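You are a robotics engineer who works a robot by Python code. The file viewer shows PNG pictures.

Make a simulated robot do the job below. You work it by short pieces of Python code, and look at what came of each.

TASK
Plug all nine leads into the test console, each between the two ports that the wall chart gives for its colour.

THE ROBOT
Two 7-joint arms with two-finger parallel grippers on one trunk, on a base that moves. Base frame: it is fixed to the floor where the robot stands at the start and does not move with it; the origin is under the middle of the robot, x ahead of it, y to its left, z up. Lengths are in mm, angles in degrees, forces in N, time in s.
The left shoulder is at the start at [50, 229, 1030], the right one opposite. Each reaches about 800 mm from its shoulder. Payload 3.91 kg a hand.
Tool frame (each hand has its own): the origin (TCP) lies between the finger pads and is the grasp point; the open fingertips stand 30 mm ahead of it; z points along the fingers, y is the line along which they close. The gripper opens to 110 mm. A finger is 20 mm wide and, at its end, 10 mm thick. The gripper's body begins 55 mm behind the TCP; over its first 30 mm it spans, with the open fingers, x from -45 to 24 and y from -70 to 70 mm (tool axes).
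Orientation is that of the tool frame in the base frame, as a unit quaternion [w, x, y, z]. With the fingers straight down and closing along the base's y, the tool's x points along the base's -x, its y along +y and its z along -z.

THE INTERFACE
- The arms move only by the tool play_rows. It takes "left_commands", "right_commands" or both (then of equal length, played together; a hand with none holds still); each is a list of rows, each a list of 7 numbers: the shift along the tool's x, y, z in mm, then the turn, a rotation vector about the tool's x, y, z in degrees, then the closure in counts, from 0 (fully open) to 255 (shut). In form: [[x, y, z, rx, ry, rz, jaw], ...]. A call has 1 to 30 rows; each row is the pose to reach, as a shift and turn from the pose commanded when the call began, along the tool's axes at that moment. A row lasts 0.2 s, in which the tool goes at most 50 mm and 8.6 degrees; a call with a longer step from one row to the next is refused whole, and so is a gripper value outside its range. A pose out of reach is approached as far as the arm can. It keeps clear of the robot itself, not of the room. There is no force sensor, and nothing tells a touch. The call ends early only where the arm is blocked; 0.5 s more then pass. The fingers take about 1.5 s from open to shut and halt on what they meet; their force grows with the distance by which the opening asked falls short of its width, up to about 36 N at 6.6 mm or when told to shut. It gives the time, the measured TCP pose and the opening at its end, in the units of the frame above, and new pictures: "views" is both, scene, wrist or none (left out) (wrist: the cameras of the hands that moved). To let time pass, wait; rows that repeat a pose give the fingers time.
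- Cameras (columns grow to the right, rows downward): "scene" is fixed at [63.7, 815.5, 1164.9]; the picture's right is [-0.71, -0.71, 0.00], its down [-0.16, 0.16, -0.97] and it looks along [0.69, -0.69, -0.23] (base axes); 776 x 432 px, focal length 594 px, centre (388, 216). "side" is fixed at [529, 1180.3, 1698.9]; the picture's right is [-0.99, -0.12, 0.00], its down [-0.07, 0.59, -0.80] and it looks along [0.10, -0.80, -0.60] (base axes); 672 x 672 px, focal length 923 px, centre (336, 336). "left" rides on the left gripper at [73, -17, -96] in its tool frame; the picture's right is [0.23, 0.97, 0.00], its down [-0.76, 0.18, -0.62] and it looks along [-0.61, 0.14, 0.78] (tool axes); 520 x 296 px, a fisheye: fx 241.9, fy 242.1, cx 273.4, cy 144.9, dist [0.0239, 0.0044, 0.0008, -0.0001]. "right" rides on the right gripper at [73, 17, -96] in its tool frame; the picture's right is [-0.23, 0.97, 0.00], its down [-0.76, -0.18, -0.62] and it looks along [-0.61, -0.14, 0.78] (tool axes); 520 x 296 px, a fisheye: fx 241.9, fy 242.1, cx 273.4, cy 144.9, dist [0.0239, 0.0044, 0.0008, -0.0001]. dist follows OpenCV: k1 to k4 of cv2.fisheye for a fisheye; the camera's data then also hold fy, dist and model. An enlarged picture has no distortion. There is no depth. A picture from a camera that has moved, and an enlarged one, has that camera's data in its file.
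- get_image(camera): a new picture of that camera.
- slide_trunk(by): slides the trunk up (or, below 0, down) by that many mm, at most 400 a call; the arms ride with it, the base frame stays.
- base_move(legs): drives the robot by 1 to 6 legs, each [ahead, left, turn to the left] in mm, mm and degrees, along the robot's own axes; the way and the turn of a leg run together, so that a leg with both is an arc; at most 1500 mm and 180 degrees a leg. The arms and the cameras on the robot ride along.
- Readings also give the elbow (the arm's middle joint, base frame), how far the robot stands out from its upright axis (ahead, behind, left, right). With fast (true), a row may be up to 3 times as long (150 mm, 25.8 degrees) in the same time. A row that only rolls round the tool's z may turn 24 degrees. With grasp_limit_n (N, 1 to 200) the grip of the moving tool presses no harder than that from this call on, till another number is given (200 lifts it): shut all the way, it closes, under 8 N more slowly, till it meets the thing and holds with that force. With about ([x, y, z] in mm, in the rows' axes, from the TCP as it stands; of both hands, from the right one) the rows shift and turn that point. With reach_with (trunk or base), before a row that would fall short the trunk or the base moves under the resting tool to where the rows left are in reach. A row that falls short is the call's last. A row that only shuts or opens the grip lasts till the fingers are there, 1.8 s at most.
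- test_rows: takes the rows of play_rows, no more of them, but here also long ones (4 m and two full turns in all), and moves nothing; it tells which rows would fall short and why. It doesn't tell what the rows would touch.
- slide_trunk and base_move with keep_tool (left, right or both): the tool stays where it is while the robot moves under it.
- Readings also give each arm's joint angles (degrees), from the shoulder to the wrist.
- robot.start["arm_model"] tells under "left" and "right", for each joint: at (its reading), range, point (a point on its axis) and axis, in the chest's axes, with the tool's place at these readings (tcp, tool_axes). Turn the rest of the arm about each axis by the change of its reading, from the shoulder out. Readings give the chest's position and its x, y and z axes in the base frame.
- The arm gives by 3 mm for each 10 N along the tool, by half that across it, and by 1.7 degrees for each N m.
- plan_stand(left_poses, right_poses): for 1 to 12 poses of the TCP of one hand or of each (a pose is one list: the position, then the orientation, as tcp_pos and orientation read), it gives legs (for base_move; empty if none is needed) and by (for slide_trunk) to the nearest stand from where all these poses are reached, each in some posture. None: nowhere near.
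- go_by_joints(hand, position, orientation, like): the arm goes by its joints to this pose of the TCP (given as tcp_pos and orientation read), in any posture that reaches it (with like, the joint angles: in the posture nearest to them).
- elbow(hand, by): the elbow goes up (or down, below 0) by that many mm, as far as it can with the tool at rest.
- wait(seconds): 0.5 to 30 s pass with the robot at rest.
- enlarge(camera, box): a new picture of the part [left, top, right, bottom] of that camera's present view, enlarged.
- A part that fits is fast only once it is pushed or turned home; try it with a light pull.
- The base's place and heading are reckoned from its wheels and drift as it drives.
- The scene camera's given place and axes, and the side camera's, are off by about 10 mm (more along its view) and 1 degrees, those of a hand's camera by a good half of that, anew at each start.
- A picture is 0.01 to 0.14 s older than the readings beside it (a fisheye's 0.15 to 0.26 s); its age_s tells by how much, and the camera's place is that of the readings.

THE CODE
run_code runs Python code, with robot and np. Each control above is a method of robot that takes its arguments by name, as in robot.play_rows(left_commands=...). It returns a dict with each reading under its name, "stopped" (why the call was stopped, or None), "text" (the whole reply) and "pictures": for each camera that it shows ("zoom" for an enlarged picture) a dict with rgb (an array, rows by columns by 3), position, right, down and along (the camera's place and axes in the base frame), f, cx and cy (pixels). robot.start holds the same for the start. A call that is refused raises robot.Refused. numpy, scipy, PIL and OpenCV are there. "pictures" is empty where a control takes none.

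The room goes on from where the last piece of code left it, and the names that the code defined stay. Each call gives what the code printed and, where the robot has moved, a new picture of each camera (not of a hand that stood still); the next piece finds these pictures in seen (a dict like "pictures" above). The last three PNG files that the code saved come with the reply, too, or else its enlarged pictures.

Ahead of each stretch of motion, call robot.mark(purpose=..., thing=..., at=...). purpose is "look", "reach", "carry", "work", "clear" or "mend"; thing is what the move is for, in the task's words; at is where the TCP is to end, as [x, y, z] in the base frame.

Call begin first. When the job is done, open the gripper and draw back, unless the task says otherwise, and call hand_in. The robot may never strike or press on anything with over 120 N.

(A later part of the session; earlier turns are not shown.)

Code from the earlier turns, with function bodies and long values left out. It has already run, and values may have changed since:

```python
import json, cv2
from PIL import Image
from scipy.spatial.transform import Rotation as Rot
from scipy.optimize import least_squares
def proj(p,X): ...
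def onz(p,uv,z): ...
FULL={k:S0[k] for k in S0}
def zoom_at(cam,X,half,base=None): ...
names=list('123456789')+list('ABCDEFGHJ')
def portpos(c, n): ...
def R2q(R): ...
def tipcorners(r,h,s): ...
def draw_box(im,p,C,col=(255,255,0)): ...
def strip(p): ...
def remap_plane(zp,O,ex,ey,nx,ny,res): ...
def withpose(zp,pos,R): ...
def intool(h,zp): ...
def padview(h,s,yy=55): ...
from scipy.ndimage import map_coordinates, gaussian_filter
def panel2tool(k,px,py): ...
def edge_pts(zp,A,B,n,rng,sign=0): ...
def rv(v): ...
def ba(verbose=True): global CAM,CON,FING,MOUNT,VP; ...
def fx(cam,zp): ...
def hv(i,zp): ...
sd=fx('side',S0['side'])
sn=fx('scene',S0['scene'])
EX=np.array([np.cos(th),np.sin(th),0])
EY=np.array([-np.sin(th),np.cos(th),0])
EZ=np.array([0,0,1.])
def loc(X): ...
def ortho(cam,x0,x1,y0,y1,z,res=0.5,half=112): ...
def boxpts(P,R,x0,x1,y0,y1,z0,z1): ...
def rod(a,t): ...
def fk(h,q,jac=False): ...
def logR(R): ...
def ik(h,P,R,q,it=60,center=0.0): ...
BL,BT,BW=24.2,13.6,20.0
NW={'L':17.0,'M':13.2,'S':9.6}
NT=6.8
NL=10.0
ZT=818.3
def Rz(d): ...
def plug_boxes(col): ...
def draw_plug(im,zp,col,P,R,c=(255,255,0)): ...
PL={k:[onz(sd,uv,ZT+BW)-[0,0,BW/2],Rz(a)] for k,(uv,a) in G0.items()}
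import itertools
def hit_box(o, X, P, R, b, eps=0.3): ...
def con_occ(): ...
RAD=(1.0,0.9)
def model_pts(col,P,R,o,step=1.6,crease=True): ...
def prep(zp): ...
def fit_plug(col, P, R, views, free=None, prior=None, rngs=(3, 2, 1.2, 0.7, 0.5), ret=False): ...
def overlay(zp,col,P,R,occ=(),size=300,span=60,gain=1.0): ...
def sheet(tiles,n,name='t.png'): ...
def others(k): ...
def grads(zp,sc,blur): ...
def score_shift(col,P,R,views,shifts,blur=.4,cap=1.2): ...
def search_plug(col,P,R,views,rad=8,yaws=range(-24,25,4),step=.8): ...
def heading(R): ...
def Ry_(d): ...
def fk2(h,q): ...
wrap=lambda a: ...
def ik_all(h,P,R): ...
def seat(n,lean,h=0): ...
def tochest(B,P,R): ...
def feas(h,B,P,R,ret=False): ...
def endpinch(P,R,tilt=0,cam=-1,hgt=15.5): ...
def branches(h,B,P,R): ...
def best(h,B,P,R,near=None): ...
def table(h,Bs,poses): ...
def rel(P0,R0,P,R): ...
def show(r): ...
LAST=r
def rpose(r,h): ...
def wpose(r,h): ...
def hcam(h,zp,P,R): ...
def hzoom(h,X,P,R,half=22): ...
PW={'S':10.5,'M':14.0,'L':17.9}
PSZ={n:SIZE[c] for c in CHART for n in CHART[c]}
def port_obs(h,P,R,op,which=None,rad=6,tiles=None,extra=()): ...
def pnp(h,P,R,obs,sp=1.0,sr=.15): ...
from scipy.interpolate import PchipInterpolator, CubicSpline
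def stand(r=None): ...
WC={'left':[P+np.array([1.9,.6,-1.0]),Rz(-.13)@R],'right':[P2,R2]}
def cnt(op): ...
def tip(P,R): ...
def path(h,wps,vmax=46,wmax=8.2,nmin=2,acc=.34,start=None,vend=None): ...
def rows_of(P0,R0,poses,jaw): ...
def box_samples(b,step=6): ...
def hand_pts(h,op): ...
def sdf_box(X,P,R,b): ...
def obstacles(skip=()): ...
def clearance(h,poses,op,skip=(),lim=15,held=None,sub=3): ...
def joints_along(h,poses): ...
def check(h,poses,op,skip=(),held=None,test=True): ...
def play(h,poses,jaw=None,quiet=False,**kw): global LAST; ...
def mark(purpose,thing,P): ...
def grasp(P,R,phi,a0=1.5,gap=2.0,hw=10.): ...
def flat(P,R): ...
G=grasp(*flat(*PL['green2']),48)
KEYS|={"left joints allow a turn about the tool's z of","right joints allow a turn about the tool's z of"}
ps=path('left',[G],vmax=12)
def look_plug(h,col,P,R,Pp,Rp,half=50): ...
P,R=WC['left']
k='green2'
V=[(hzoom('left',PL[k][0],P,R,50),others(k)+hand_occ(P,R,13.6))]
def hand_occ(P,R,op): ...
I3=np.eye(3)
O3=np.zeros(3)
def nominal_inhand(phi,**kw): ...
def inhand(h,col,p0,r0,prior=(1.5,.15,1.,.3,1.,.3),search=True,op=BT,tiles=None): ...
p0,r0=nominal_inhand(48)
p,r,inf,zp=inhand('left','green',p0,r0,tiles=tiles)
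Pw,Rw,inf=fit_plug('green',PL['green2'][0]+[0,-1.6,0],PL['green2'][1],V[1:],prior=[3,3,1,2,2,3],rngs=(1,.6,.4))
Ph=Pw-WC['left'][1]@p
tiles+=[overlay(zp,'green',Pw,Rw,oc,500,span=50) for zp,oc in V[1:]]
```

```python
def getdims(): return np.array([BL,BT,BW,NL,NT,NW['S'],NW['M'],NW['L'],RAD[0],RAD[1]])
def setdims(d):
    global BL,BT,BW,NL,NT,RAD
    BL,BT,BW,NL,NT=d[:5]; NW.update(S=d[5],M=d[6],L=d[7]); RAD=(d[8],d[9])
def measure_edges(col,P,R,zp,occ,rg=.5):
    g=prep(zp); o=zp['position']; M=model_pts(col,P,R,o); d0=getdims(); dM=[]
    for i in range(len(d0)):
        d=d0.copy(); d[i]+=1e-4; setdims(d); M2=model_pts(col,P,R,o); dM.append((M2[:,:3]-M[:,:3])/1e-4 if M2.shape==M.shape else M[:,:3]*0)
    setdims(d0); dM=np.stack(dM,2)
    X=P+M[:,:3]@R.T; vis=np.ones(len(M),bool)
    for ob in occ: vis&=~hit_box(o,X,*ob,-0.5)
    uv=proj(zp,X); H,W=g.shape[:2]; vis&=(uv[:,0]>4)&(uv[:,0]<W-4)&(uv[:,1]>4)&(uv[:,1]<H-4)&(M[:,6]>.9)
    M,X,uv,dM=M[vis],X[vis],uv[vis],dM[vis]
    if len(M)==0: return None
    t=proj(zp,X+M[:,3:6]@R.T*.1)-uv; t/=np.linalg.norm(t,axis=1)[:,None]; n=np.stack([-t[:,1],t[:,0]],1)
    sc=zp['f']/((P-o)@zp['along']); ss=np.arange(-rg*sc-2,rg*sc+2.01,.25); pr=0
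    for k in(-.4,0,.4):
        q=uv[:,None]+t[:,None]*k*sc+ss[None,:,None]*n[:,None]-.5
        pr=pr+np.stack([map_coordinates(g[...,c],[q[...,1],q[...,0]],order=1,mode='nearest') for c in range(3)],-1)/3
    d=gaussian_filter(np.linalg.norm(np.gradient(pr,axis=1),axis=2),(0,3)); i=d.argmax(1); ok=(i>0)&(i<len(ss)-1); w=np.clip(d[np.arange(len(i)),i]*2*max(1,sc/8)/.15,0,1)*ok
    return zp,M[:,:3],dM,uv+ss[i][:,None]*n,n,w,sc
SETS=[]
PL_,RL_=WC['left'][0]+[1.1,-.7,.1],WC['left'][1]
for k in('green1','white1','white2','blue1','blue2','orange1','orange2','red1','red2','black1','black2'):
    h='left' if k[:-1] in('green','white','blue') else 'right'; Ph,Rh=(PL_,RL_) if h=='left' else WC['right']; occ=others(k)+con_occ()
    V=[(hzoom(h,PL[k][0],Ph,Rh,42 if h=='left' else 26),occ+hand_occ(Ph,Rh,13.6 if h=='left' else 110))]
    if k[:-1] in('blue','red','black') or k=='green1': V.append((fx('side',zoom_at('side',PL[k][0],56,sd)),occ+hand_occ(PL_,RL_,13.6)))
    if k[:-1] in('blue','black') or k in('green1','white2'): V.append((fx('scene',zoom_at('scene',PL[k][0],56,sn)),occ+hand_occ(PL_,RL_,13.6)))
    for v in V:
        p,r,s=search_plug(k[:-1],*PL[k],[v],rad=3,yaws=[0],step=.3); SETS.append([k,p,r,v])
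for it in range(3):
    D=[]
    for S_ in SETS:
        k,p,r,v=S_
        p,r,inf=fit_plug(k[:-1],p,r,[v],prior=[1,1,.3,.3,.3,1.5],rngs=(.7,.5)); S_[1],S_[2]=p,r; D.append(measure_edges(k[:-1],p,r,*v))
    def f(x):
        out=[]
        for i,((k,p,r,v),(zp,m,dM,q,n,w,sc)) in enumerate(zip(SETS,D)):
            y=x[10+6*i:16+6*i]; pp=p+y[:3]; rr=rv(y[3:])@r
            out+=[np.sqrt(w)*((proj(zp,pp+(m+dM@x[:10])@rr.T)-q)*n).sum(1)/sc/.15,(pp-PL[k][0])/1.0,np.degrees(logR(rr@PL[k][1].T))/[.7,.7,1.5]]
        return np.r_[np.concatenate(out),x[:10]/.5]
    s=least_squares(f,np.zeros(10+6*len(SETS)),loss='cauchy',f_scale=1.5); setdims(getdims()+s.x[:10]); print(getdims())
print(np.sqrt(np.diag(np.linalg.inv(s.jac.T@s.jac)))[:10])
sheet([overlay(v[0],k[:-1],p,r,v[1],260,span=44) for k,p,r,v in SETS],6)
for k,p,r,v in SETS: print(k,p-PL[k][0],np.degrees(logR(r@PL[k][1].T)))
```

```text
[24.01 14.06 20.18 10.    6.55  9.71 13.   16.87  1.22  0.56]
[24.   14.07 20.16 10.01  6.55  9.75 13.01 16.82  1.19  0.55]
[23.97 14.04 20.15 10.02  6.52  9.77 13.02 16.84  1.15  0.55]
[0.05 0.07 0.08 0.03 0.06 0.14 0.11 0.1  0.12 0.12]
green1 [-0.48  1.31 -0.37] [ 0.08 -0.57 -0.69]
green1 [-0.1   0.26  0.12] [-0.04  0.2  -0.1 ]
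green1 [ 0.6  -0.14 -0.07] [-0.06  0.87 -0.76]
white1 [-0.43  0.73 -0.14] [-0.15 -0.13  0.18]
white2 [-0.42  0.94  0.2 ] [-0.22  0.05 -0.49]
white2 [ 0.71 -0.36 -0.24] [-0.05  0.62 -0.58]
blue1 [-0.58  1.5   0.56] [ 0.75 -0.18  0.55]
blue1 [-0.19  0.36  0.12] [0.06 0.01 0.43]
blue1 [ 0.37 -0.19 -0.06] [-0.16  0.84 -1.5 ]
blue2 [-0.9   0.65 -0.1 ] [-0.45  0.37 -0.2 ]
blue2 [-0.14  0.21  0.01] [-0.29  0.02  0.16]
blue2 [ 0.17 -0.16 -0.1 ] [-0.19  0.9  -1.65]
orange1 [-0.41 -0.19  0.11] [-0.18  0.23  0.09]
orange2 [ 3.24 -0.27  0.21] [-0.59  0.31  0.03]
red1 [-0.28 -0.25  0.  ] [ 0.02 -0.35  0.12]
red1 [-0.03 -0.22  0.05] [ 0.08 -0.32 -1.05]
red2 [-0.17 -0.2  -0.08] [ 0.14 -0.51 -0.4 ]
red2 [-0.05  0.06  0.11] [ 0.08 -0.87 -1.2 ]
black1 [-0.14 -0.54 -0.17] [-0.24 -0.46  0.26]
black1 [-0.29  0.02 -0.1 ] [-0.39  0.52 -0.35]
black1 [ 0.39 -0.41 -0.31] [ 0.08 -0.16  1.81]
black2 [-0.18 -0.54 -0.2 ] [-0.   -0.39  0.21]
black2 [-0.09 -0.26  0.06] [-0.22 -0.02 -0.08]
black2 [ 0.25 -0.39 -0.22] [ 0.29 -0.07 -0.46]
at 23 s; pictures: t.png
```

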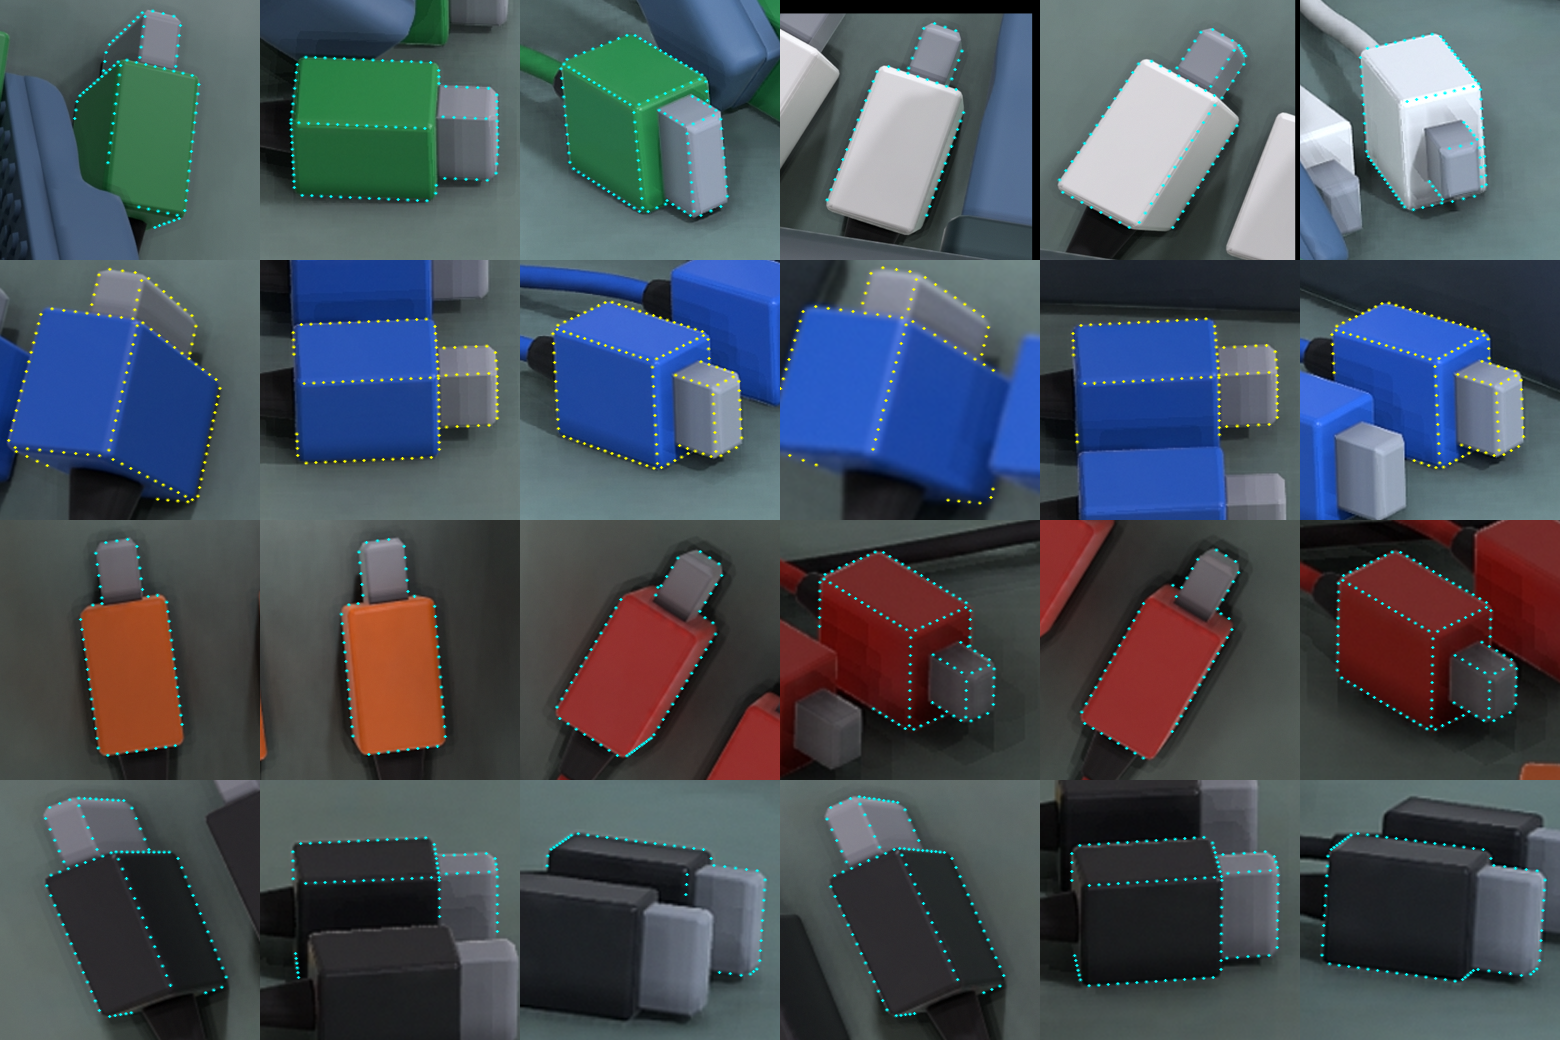

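```python
setdims([24,14,20.1,10,6.5,9.7,13,16.8,1.15,.6])
PL['orange2'][0]=PL['orange2'][0]+[3.5,0,0]
WC['left'][0]=WC['left'][0]+[.9,-1.3,.1]
p0,r0=nominal_inhand(48); p,r,inf,zp=inhand('left','green',p0,r0,prior=(1.5,.15,.6,.3,.5,.3),op=14); print('off',r0.T@(p-p0),np.degrees(logR(r0.T@r)),inf)
HELD={'left':dict(col='green',p=p,r=r0)}; del PL['green2']
def hand_for(h,Pp,Rp):
    H=HELD[h]; R=Rp@H['r'].T; return Pp-R@H['p'],R
def slerp(Ra,Rb,t): return Ra@Rot.from_rotvec(logR(Ra.T@Rb)*t).as_matrix()
def attip(T,R): return np.array(T,float)-30*R[:,2],R
def hover(h,n,lean,gap): return hand_for(h,*seat(n,lean,NL+gap))
P,R=WC['left']; H=hover('left','3',1,7); T0=tip(P,R); T1=tip(*H)
wps=[attip(T0+[3,0,35],slerp(R,H[1],.03)),attip([690,400,955],slerp(R,H[1],.5)),attip(T1+[-8,25,45],slerp(R,H[1],.97)),H]
ps=path('left',wps); ps.append(ps[-1]); check('left',ps,14,held=(p,r0))
print(np.round([np.r_[tip(*q),q[1][:,2]*10] for q in ps]))
```

```text
off [ 1.35 -0.1  -0.  ] [-0.1   0.22 -0.16] {'x': array([-0.15, -0.1 , -0.  , -0.1 ,  0.22, -0.16]), 'sd': array([0.2 , 0.1 , 0.42, 0.28, 0.43, 0.25]), 'rms': 0.12374919267318174, 'n': 44}
19 rows; ik: min margin 14, max step 7, end [  82   55 -103   99  120  -44  -61], none at []
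  clear: {('finger', 'green1'): (7.8, 0), ('finger', 'white1'): (14.2, 0), ('plug', 'console'): (7.0, 17)}
  test: every row is in reach
[[642. 503. 847.  -7.  -0.  -7.]
 [647. 500. 880.  -7.  -0.  -7.]
 [653. 489. 901.  -6.  -0.  -8.]
 [659. 477. 917.  -6.  -1.  -8.]
 [665. 462. 930.  -5.  -1.  -9.]
 [671. 447. 940.  -4.  -1.  -9.]
 [678. 431. 949.  -4.  -1.  -9.]
 [685. 413. 954.  -3.  -2.  -9.]
 [693. 392. 955.  -2.  -2.  -9.]
 [702. 370. 955.  -2.  -3.  -9.]
 [710. 346. 954.  -1.  -3.  -9.]
 [719. 321. 954.  -1.  -4.  -9.]
 [728. 296. 953.  -0.  -5.  -9.]
 [737. 270. 952.   0.  -5.  -8.]
 [747. 241. 951.   0.  -6.  -8.]
 [758. 206. 943.   0.  -6.  -8.]
 [763. 193. 917.   0.  -7.  -7.]
 [764. 188. 903.   0.  -7.  -7.]
 [764. 188. 903.   0.  -7.  -7.]]
at 23 s; pictures: scene, side, 224_zoom.png
```

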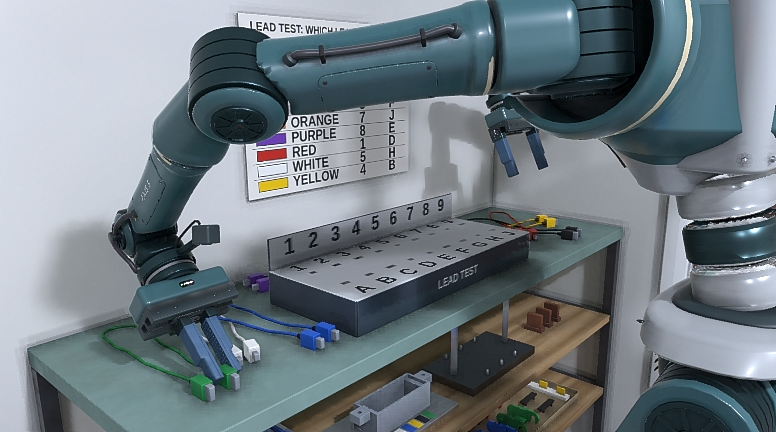

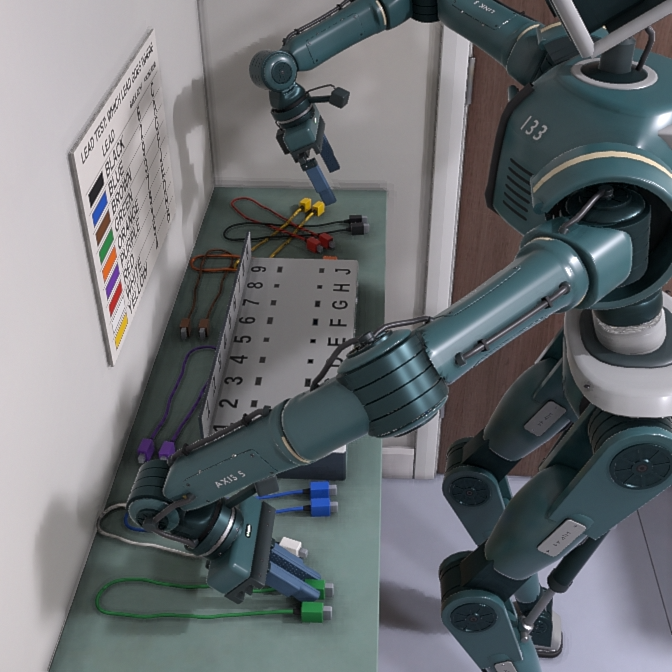

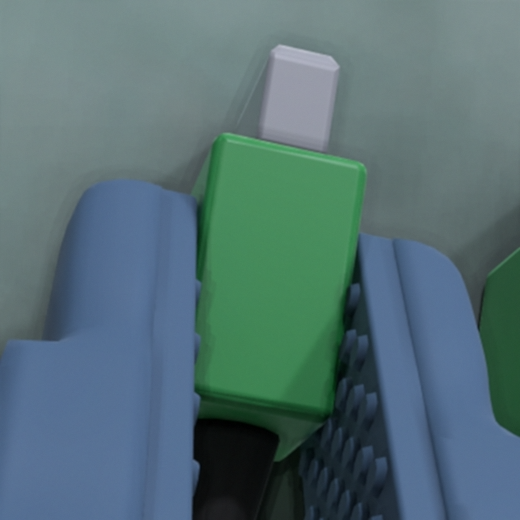

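```python
def path(h,wps,vmax=46,wmax=8.2,nmin=2,start=None,hold=0,v0=.3):
    W=[tuple(start or WC[h])]+[tuple(w[:2]) for w in wps]
    T=np.array([tip(*w) for w in W]); Rs=Rot.from_matrix([w[1] for w in W])
    seg=[max(np.linalg.norm(T[i+1]-T[i])/46,(Rs[i].inv()*Rs[i+1]).magnitude()*57.3/8.2,1e-3)**.75 for i in range(len(W)-1)]
    s=np.r_[0,np.cumsum(seg)]; fp=PchipInterpolator(s,T); q=Rs.as_quat()
    for i in range(1,len(q)):
        if q[i]@q[i-1]<0: q[i]*=-1
    fq=PchipInterpolator(s,q)
    def at(u):
        r=Rot.from_quat(fq(u)); R=r.as_matrix(); return fp(u)-30*R[...,2],R,r
    u=np.linspace(0,s[-1],800); P,R,r=at(u)
    c=np.maximum(np.linalg.norm(np.diff(P,axis=0),axis=1)/vmax,(r[:-1].inv()*r[1:]).magnitude()*57.3/wmax); c=np.r_[0,np.cumsum(c+1e-9)]; Ltot=c[-1]
    for n in range(nmin,200):
        k=np.arange(n); v=np.minimum(1,np.minimum(v0+k*.35,.11*(n-k)**1.6))
        if v.sum()>=Ltot: break
    d=np.cumsum(v)/v.sum()*Ltot; P,R,_=at(np.interp(d,c,u)); out=list(zip(P,R)); return out+[out[-1]]*hold
ps=path('left',wps,hold=1); print(len(ps))
mark('carry','green lead',H[0]); play('left',ps)
P,R=WC['left']; tiles=[]; ob=port_obs('left',P,R,14,tiles=tiles); print([n for n,_ in ob])
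if tiles: sheet(tiles,9,'a.png')
Pp,Rp=P+R@p,R@r0
zp=hzoom('left',Pp+Rp[:,0]*15,P,R,70); Image.fromarray(overlay(zp,'green',Pp,Rp,hand_occ(P,R,14),600,span=90)).save('b.png')
```

```text
20
t 27.5 read-cmd [ 0.45 -1.21 -0.05] [0.15 0.03 0.13] open 12.7 q [  80   54 -101   99  119  -44  -60] elb [ 540  524 1158] chest z 1197.2
['2', 'C', 'D', 'E']
at 28 s; pictures: scene, left, side, a.png, b.png
```

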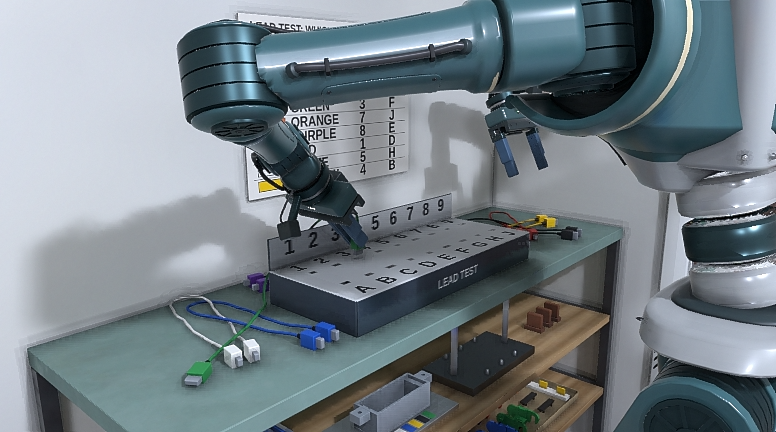

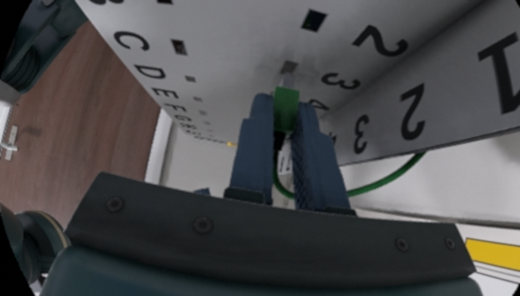

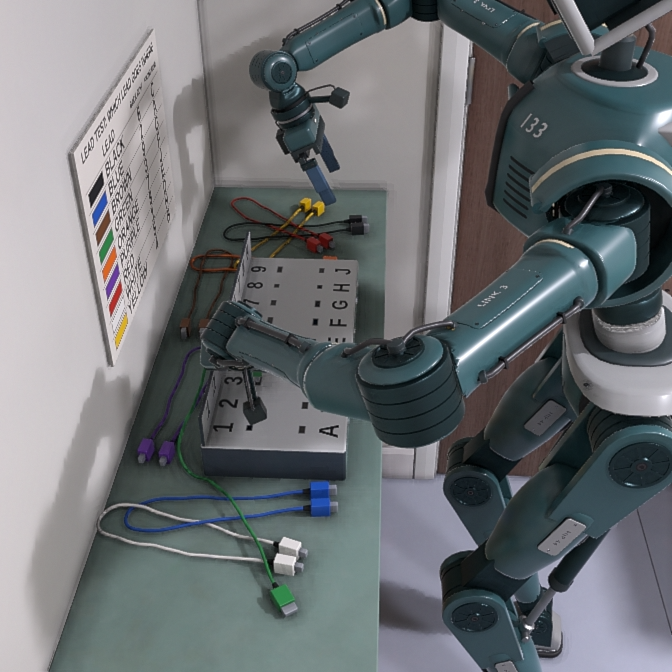

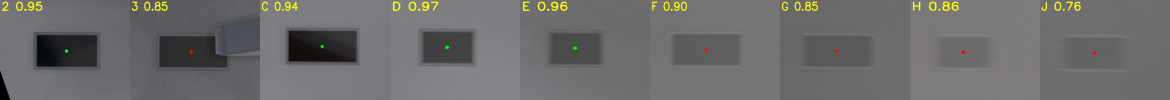

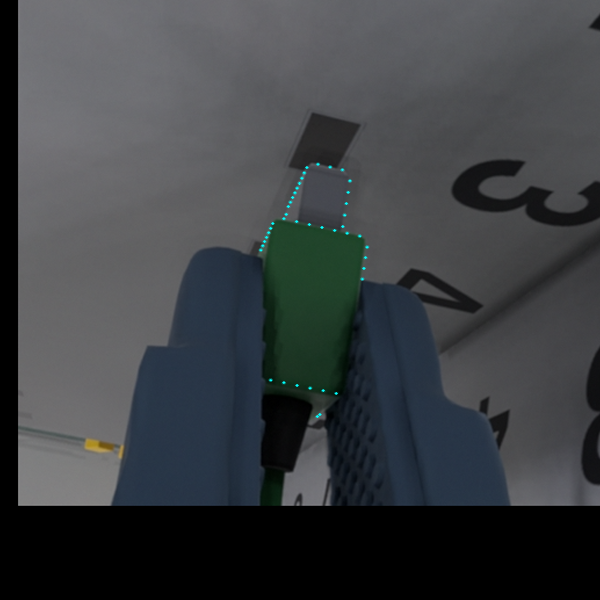

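```python
P2_,R2_,inf=pnp('left',P,R,ob,1.5,.25); print(inf)
pp,rr,inf,zp=inhand('left','green',p,r0,prior=(.5,.1,.4,.3,.5,.3),op=14,search=False); print('slip',r0.T@(pp-p),np.degrees(logR(r0.T@rr)))
def nose_err(h,P,R,n):
    H=HELD[h]; X=P+R@(H['p']+H['r'][:,0]*(BL/2+NL))-portpos(CON,n); Rp=R@H['r']
    return np.array([X@EX,X@EY,X[2]]),np.degrees([np.arcsin(Rp[:,0]@EX),np.arcsin(Rp[:,0]@EY),np.arcsin(Rp[:,2]@EX)])
print(nose_err('left',P2_,R2_,'3'))
def port_view(h,P,R,n,size=500,span=30):
    X=portpos(CON,n); zp=hzoom(h,X+EZ*3,P,R,36); w=PW[PSZ[n]]/2
    im=np.clip(zp['rgb']*(110/max(30,np.median(zp['rgb']))),0,255).astype(np.uint8); im=cv2.resize(im,(size,size),interpolation=cv2.INTER_CUBIC); k=size/520
    for a,b in itertools.product((-1,1),(-1,1)):
        q=proj(zp,X+EX*a*4.5+EY*b*(w+.65))[0]*k-.5; cv2.circle(im,(int(q[0]*16),int(q[1]*16)),24,(0,255,0),-1,cv2.LINE_AA,4)
    if h in HELD:
        H=HELD[h]; Pp,Rp=P+R@H['p'],R@H['r']; M=model_pts(H['col'],Pp,Rp,zp['position'])
        for q in proj(zp,Pp+M[:,:3]@Rp.T)*k-.5: cv2.circle(im,(int(q[0]*16),int(q[1]*16)),14,(0,255,255),-1,cv2.LINE_AA,4)
    return im
tiles=[port_view('left',P2_,R2_,'3')]
Pp,Rp=P2_+R2_@p,R2_@r0
zs=fx('scene',zoom_at('scene',Pp,50,sn)); tiles.append(overlay(zs,'green',Pp,Rp,hand_occ(P2_,R2_,14),500,span=60,gain=1.5))
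sheet(tiles,2)
```

```text
{'x': array([0.01, 1.62, 1.11, 0.08, 0.16, 0.18]), 'sd': array([0.11, 0.14, 0.14, 0.04, 0.1 , 0.03]), 'rms': 0.013626085080399492}
slip [ 0.08  0.06 -0.21] [-0.09  0.02  0.08]
(array([0.05, 1.69, 8.08]), array([-0.16,  0.09, -0.18]))
at 28 s; pictures: t.png
```

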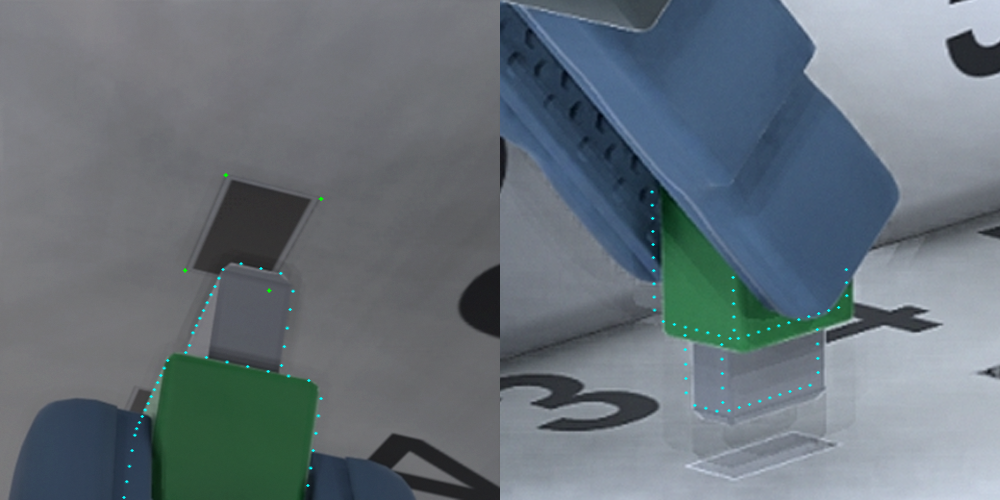

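```python
occ=hand_occ(P2_,R2_,14); zh=hzoom('left',Pp+Rp[:,0]*5,P2_,R2_,40)
Pq,Rq,inf=fit_plug('green',Pp+[0,-1.4,-1],Rp,[(zh,occ),(zs,occ)],prior=[3,1,3,.3,1,.3],rngs=(.8,.5,.4)); print(Pq-Pp,np.degrees(logR(Rp.T@Rq)),inf)
X=Pq+Rq[:,0]*22-portpos(CON,'3'); print('nose',X@EX,X@EY,X[2]); print('in tool',R2_.T@(Pq-P2_),p)
im=overlay(zs,'green',Pq,Rq,occ,700,span=60,gain=1.5)
sc=zs['f']/((Pq-zs['position'])@zs['along']); c=proj(zs,Pq+Rq[:,0]*4)[0]; k=700/(60*sc)
for a,b in itertools.product((-1,1),(-1,1)):
    q=(proj(zs,portpos(CON,'3')+EX*a*4.5+EY*b*9.6)[0]-c)*k+350; cv2.circle(im,(int(q[0]),int(q[1])),2,(0,255,0),-1)
for b in [(-10,10,7,17,3,30),(-10,10,-17,-7,3,30)]:
    C=boxpts(P2_,R2_,*b); uv=(proj(zs,C)-c)*k+350
    for i,j in [(0,1),(1,2),(2,3),(3,0),(0,4),(1,5),(2,6),(3,7)]: cv2.line(im,tuple(uv[i].astype(int)),tuple(uv[j].astype(int)),(255,255,0),1,cv2.LINE_AA)
sheet([im,overlay(zh,'green',Pq,Rq,occ,700,span=44,gain=1.5)],2)
```

```text
[ 0.44 -1.78 -1.87] [-0.06 -0.22 -0.13] {'x': array([ 0.87, -0.41, -0.41, -0.06, -0.22, -0.13]), 'sd': array([0.08, 0.11, 0.15, 0.27, 0.43, 0.25]), 'rms': 0.12241068839803874, 'n': 107}
nose 0.4247144093832736 -0.029505856104898406 6.214305166300619
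in tool [ 0.22  0.42 32.1 ] [ 0.32  0.1  29.51]
at 28 s; pictures: t.png
```

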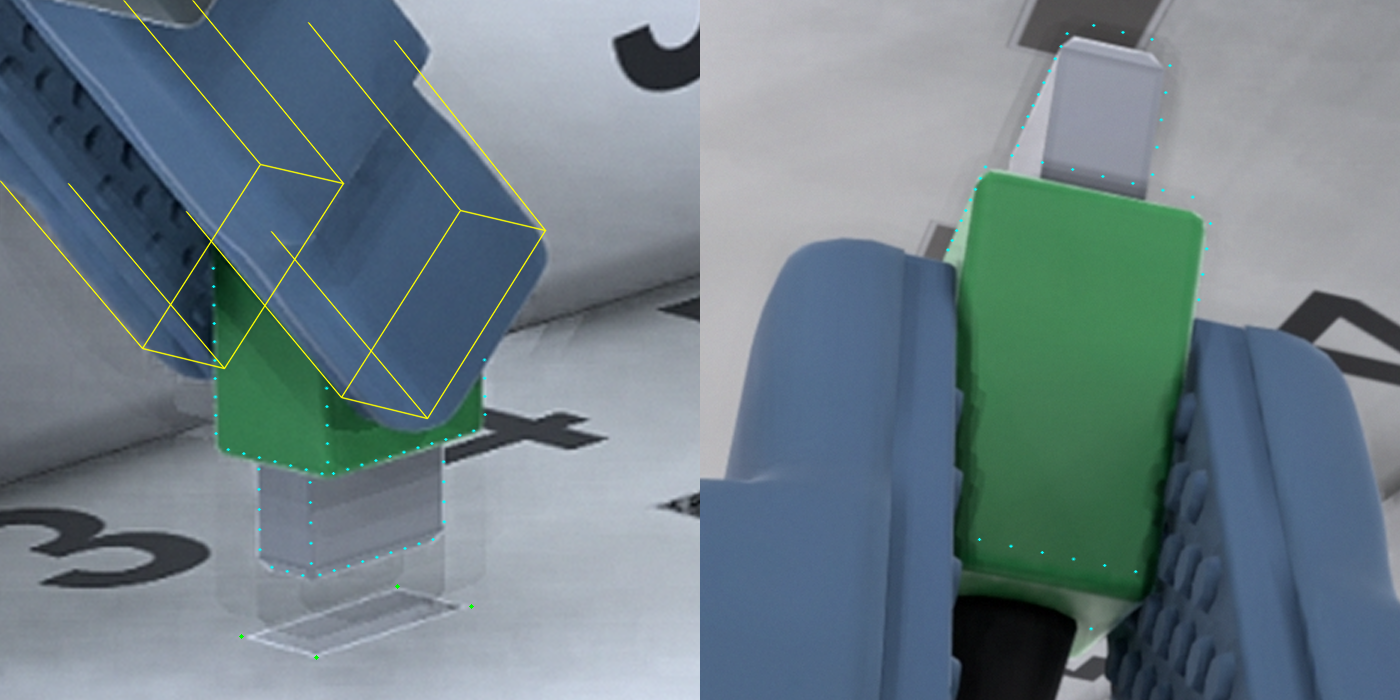

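```python
LAST=robot.wait(seconds=0.5); P,R=WC['left']; print(wpose(LAST,'left')[0]-P)
ob=port_obs('left',P,R,14); P2_,R2_,inf=pnp('left',P,R,ob,1.5,.25); print([n for n,_ in ob],inf); print(nose_err('left',P2_,R2_,'3'))
Pp,Rp=P2_+R2_@p,R2_@r0; occ=hand_occ(P2_,R2_,14); zh=hzoom('left',Pp+Rp[:,0]*5,P2_,R2_,40); zs=fx('scene',zoom_at('scene',Pp,50,sn))
Pq,Rq,inf=fit_plug('green',Pp,Rp,[(zh,occ),(zs,occ)],prior=[3,1,3,.3,1,.3],rngs=(.8,.5,.4)); print(Pq-Pp,inf)
X=Pq+Rq[:,0]*22-portpos(CON,'3'); print('nose',X@EX,X@EY,X[2]); print('in tool',R2_.T@(Pq-P2_),p)
sheet([overlay(zs,'green',Pp,Rp,occ,500,span=60,gain=1.5),overlay(zh,'green',Pp,Rp,occ,500,span=44,gain=1.5)],2)
```

```text
[ 0.56 -1.03  0.35]
['2', 'C', 'D', 'E', 'F'] {'x': array([ 0.2 ,  0.37, -0.84,  0.08,  0.08,  0.14]), 'sd': array([0.09, 0.13, 0.12, 0.03, 0.08, 0.02]), 'rms': 0.024088759538929028}
(array([0.21, 0.41, 6.13]), array([-0.08,  0.08, -0.14]))
[-0.31  0.19  0.47] {'x': array([-0.46,  0.3 ,  0.21, -0.03, -0.05, -0.19]), 'sd': array([0.08, 0.08, 0.15, 0.26, 0.41, 0.2 ]), 'rms': 0.12569670176630912, 'n': 119}
nose -0.013472774080211249 0.6414349154819244 6.5978037436292425
in tool [ 0.16 -0.2  29.02] [ 0.32  0.1  29.51]
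at 28 s; pictures: scene, side, t.png
```

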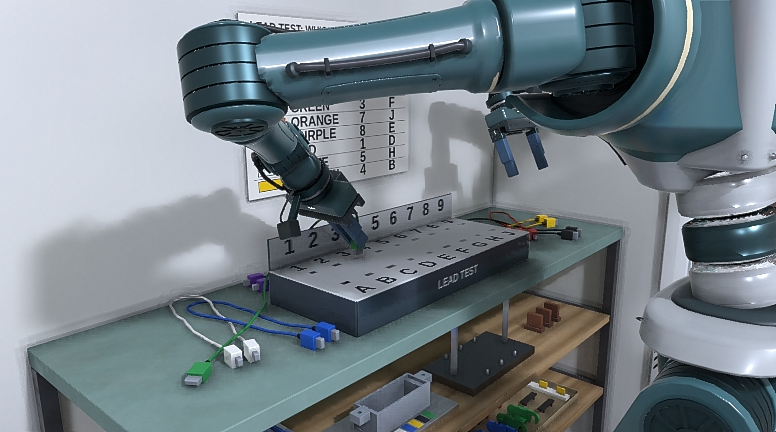

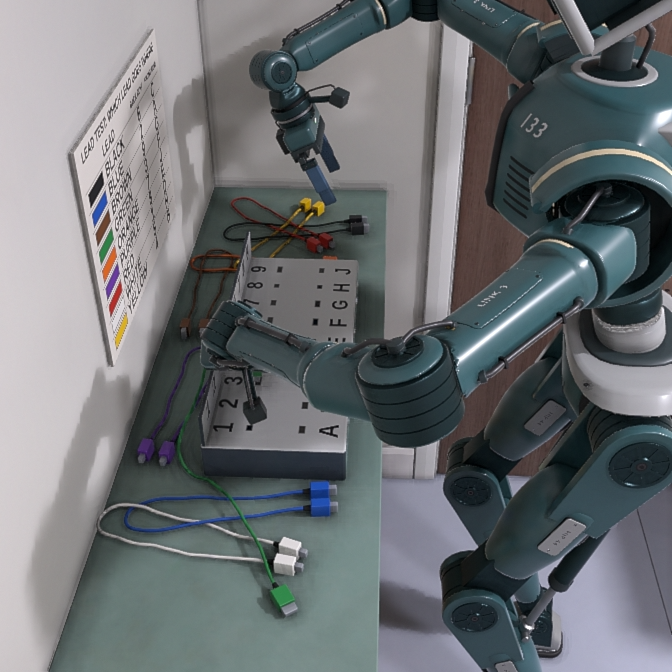

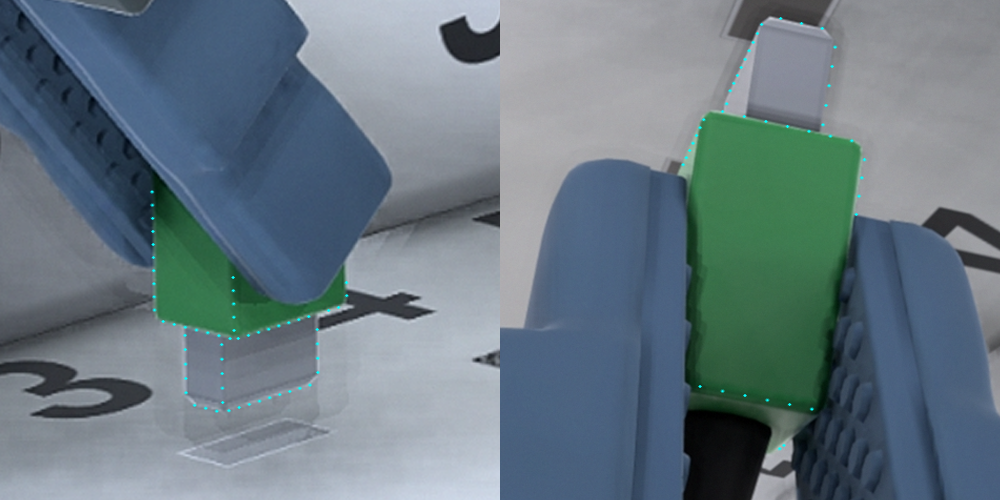

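```python
WC['left']=[P2_,R2_]; HELD['left']['p']=(p+R2_.T@(Pq-P2_))/2
def depth_pose(h,n,lean,d): return hand_for(h,*seat(n,lean,NL-d))
def state(h,n,tiles=None,sp=2.0):
    P,R=WC[h]; Pr,Rr=wpose(LAST,h); ob=port_obs(h,(P+Pr)/2,R,14,which=[k for k in names if k!=n])
    P2,R2,inf=pnp(h,(P+Pr)/2,R,ob,sp,.4) if len(ob) else (Pr,Rr,dict(rms=-1,sd=np.ones(6)))
    H=HELD[h]; pp,rr,i2,zp=inhand(h,H['col'],H['p'],H['r'],prior=(1,.15,.5,.3,1,.3),op=14,search=False)
    e,a=nose_err(h,P2,R2,n)
    print('ports',''.join(k for k,_ in ob),'rms %.2f'%inf['rms'],'sd',inf['sd'][:3],'hand-cmd',P2-P,np.degrees(logR(R2@R.T)),'| nose',e,a,'| slip',H['r'].T@(pp-H['p']),np.degrees(logR(H['r'].T@rr)))
    if tiles is not None: tiles.append(port_view(h,P2,R2,n))
    return P2,R2,e
mark('work','green lead',depth_pose('left','3',1,10)[0])
ps=[depth_pose('left','3',1,d) for d in(-4,-1,2,5,8,10,10,10,10)]; play('left',ps)
tiles=[]; P2_,R2_,e=state('left','3',tiles)
def fixed_view(cam,X,span=60,size=500,gain=1.4):
    zs=fx(cam,zoom_at(cam,X,50 if cam=='scene' else 56,fx(cam,FULL[cam]))); sc=zs['f']/((X-zs['position'])@zs['along']); c=proj(zs,X)[0]; k=size/(span*sc)
    return cv2.warpAffine(np.clip(zs['rgb']*gain,0,255).astype(np.uint8),np.array([[k,0,size/2-k*c[0]],[0,k,size/2-k*c[1]]]),(size,size),flags=cv2.INTER_CUBIC)
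tiles.append(fixed_view('scene',portpos(CON,'3')+EZ*10)); sheet(tiles,2)
```

```text
t 29.9 read-cmd [ 0.93 -1.74  5.66] [-0.28 -0.16  0.15] open 12.7 q [  81   54 -103   98  120  -43  -62] elb [ 544  524 1154] chest z 1192.5
ports 2BCD rms 0.07 sd [0.07 0.11 0.1 ] hand-cmd [-0.    0.01  4.75] [-0.33 -0.02  0.12] | nose [ 0.04 -0.24 -5.13] [-0.   -0.33 -0.12] | slip [ 0.08 -0.03 -0.12] [-0.07 -0.28 -0.19]
at 30 s; pictures: scene, left, side, t.png
```

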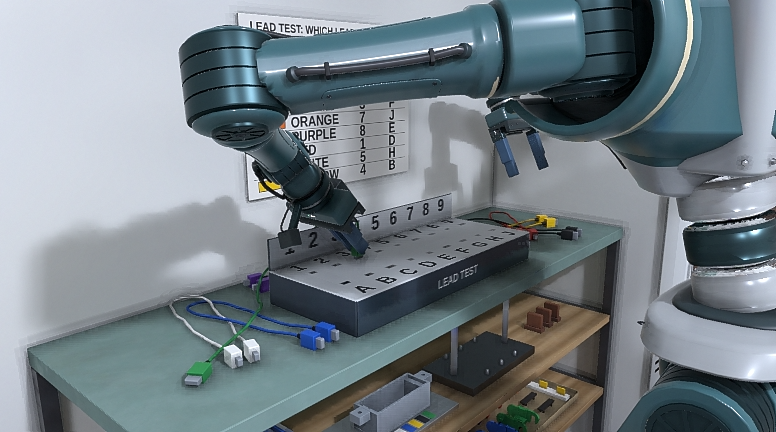

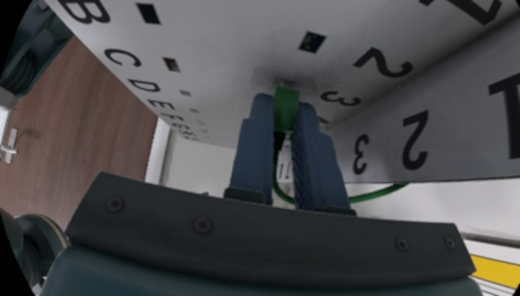

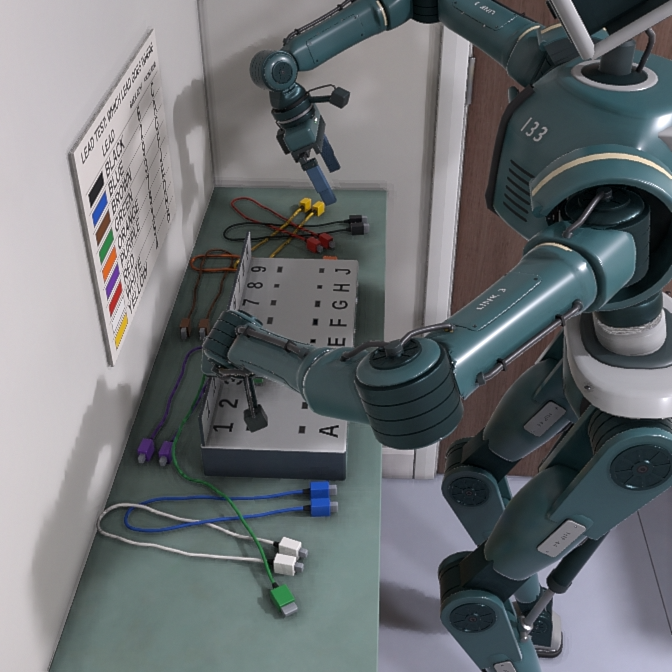

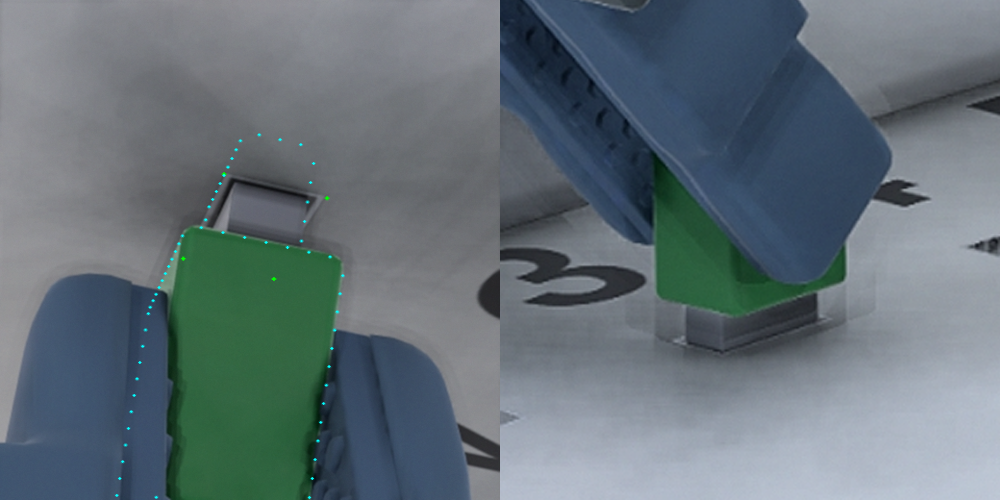

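```python
ps=[depth_pose('left','3',1,d) for d in(11.5,13,13,13,13)]; play('left',ps)
tiles=[]; P2_,R2_,e=state('left','3',tiles); tiles.append(fixed_view('scene',portpos(CON,'3')+EZ*10)); sheet(tiles,2)
```

```text
t 31.0 read-cmd [ 0.63 -1.86  8.39] [-0.43 -0.27  0.21] open 12.7 q [  80   54 -103   98  120  -43  -63] elb [ 545  524 1154] chest z 1192.5
ports 2B rms 0.00 sd [0.09 0.39 0.3 ] hand-cmd [-0.   -0.38  6.69] [ 0.06  0.04 -0.05] | nose [-0.07 -0.33 -6.33] [-0.04  0.06  0.05] | slip [ 0.13 -0.01 -0.27] [-0.07  0.13 -0.12]
at 31 s; pictures: scene, side, t.png
```

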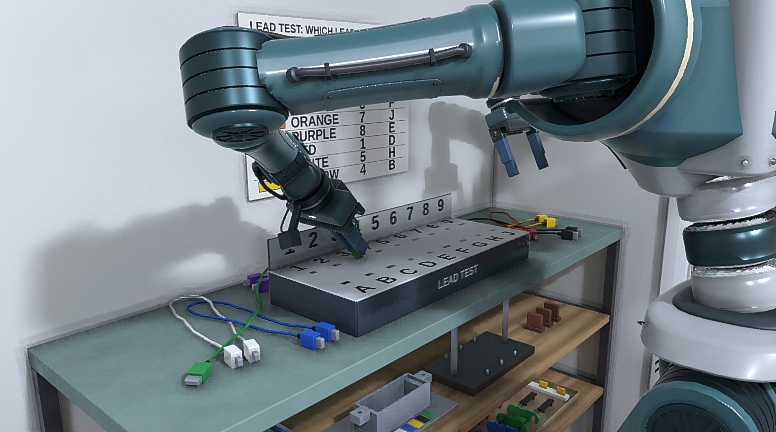

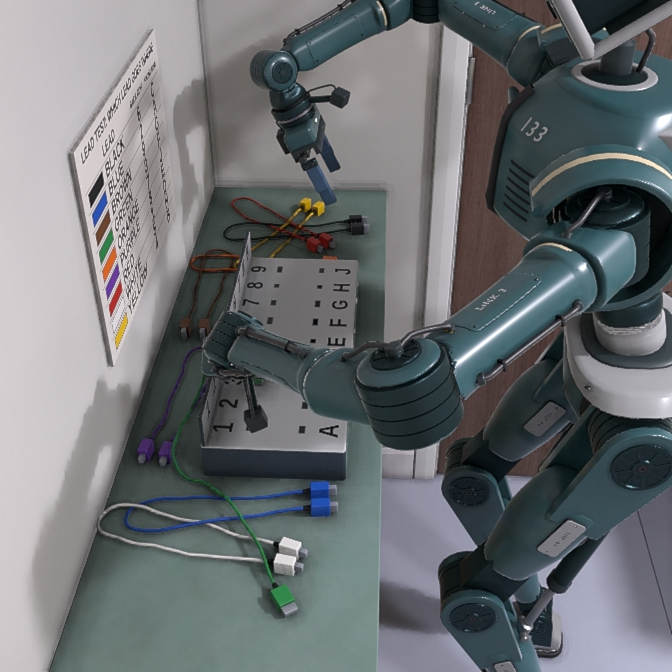

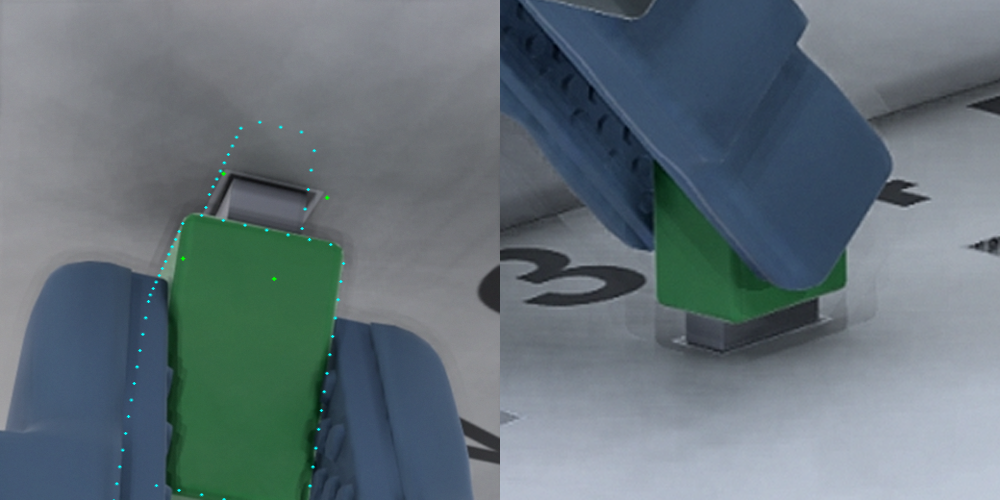

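```python
ps=[depth_pose('left','3',1,d) for d in(15,16.5,16.5,16.5,16.5)]; play('left',ps)
tiles=[]; P2_,R2_,e=state('left','3',tiles); tiles.append(fixed_view('scene',portpos(CON,'3')+EZ*10)); sheet(tiles,2)
```

```text
t 32.1 read-cmd [ 0.28 -1.68  6.85] [-0.39 -0.24  0.14] open 12.7 q [  80   54 -103   98  120  -42  -63] elb [ 548  524 1153] chest z 1192.5
ports 2B rms 0.00 sd [0.07 0.37 0.29] hand-cmd [-0.06 -0.38  5.94] [ 0.06 -0.01 -0.08] | nose [ -0.1   -0.34 -10.58] [0.02 0.06 0.08] | slip [ 0.15  0.06 -0.04] [-0.06 -0.14  0.07]
at 32 s; pictures: scene, left, side, t.png
```

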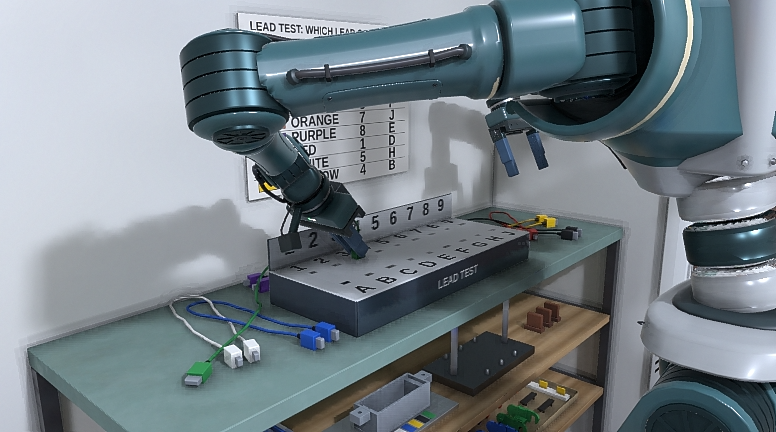

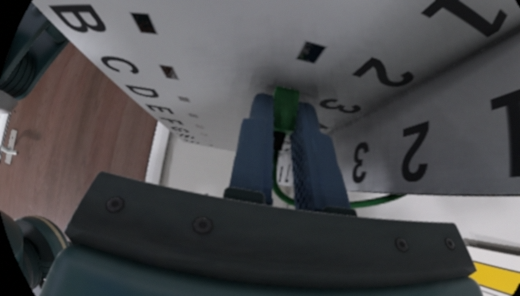

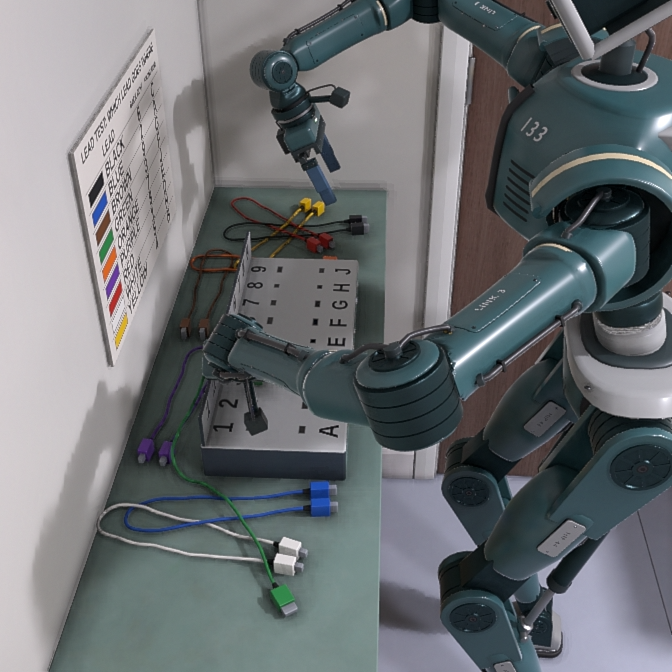

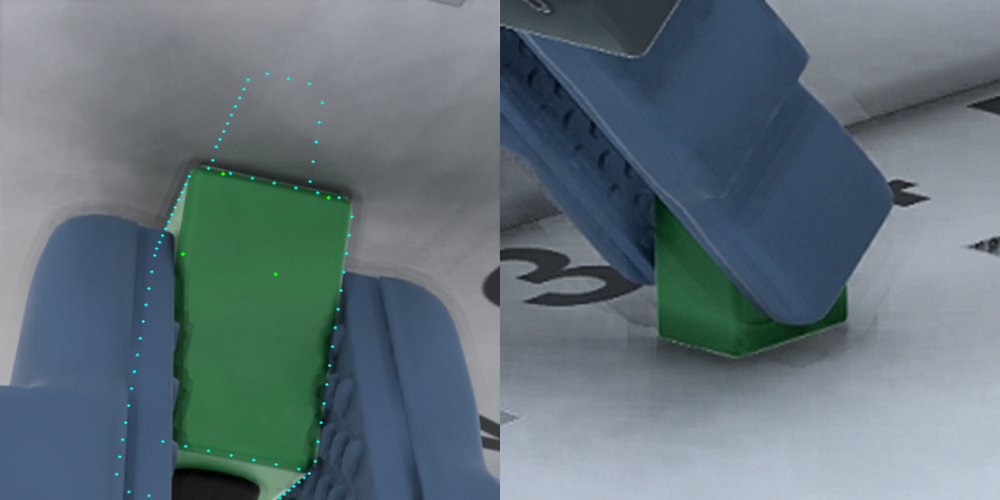

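```python
ps=[depth_pose('left','3',1,d) for d in(12,9,8,8,8,8)]; play('left',ps)
tiles=[]; P2_,R2_,e=state('left','3',tiles); tiles.append(fixed_view('scene',portpos(CON,'3')+EZ*10))
# the other green plug, now flat
k='green1'; X=onz(sd,(283,596),ZT+14)-[0,0,7]
def flatR(hd): return Rz(hd)@rv([90,0,0])
V=[(fx('side',zoom_at('side',X,56,sd)),[]),(fx('scene',zoom_at('scene',X,56,sn)),[])]
P_,R_,s=search_plug('green',X,flatR(120),V,rad=8); P_,R_,inf=fit_plug('green',P_,R_,V,prior=[3,1,3,2,5,2],rngs=(1,.7,.5)); print(P_,heading(R_),R_[2],s,inf); PL[k]=[P_,R_]
tiles+=[overlay(zp,'green',P_,R_,[],500,span=120) for zp,_ in V]; sheet(tiles,2)
```

```text
t 33.4 read-cmd [ 0.21 -2.16 -1.58] [0.11 0.09 0.21] open 12.7 q [  80   54 -103   98  120  -43  -62] elb [ 543  525 1150] chest z 1191.5
ports 2BCDE rms 0.09 sd [0.06 0.1  0.09] hand-cmd [ 0.1  -0.28 -2.12] [-0.01  0.17  0.13] | nose [ -0.01  -0.28 -10.12] [-0.17  0.   -0.13] | slip [ 0.04  0.07 -0.17] [-0.08 -0.11 -0.01]
[676.38 517.33 826.21] 126.84796628045413 [-0.07  1.   -0.01] 0.6714546324466473 {'x': array([ 0.36,  0.91, -0.36,  0.56, -1.17, -3.82]), 'sd': array([0.07, 0.06, 0.03, 0.46, 0.2 , 0.27]), 'rms': 0.1351664998223623, 'n': 223}
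at 33 s; pictures: scene, side, t.png
```

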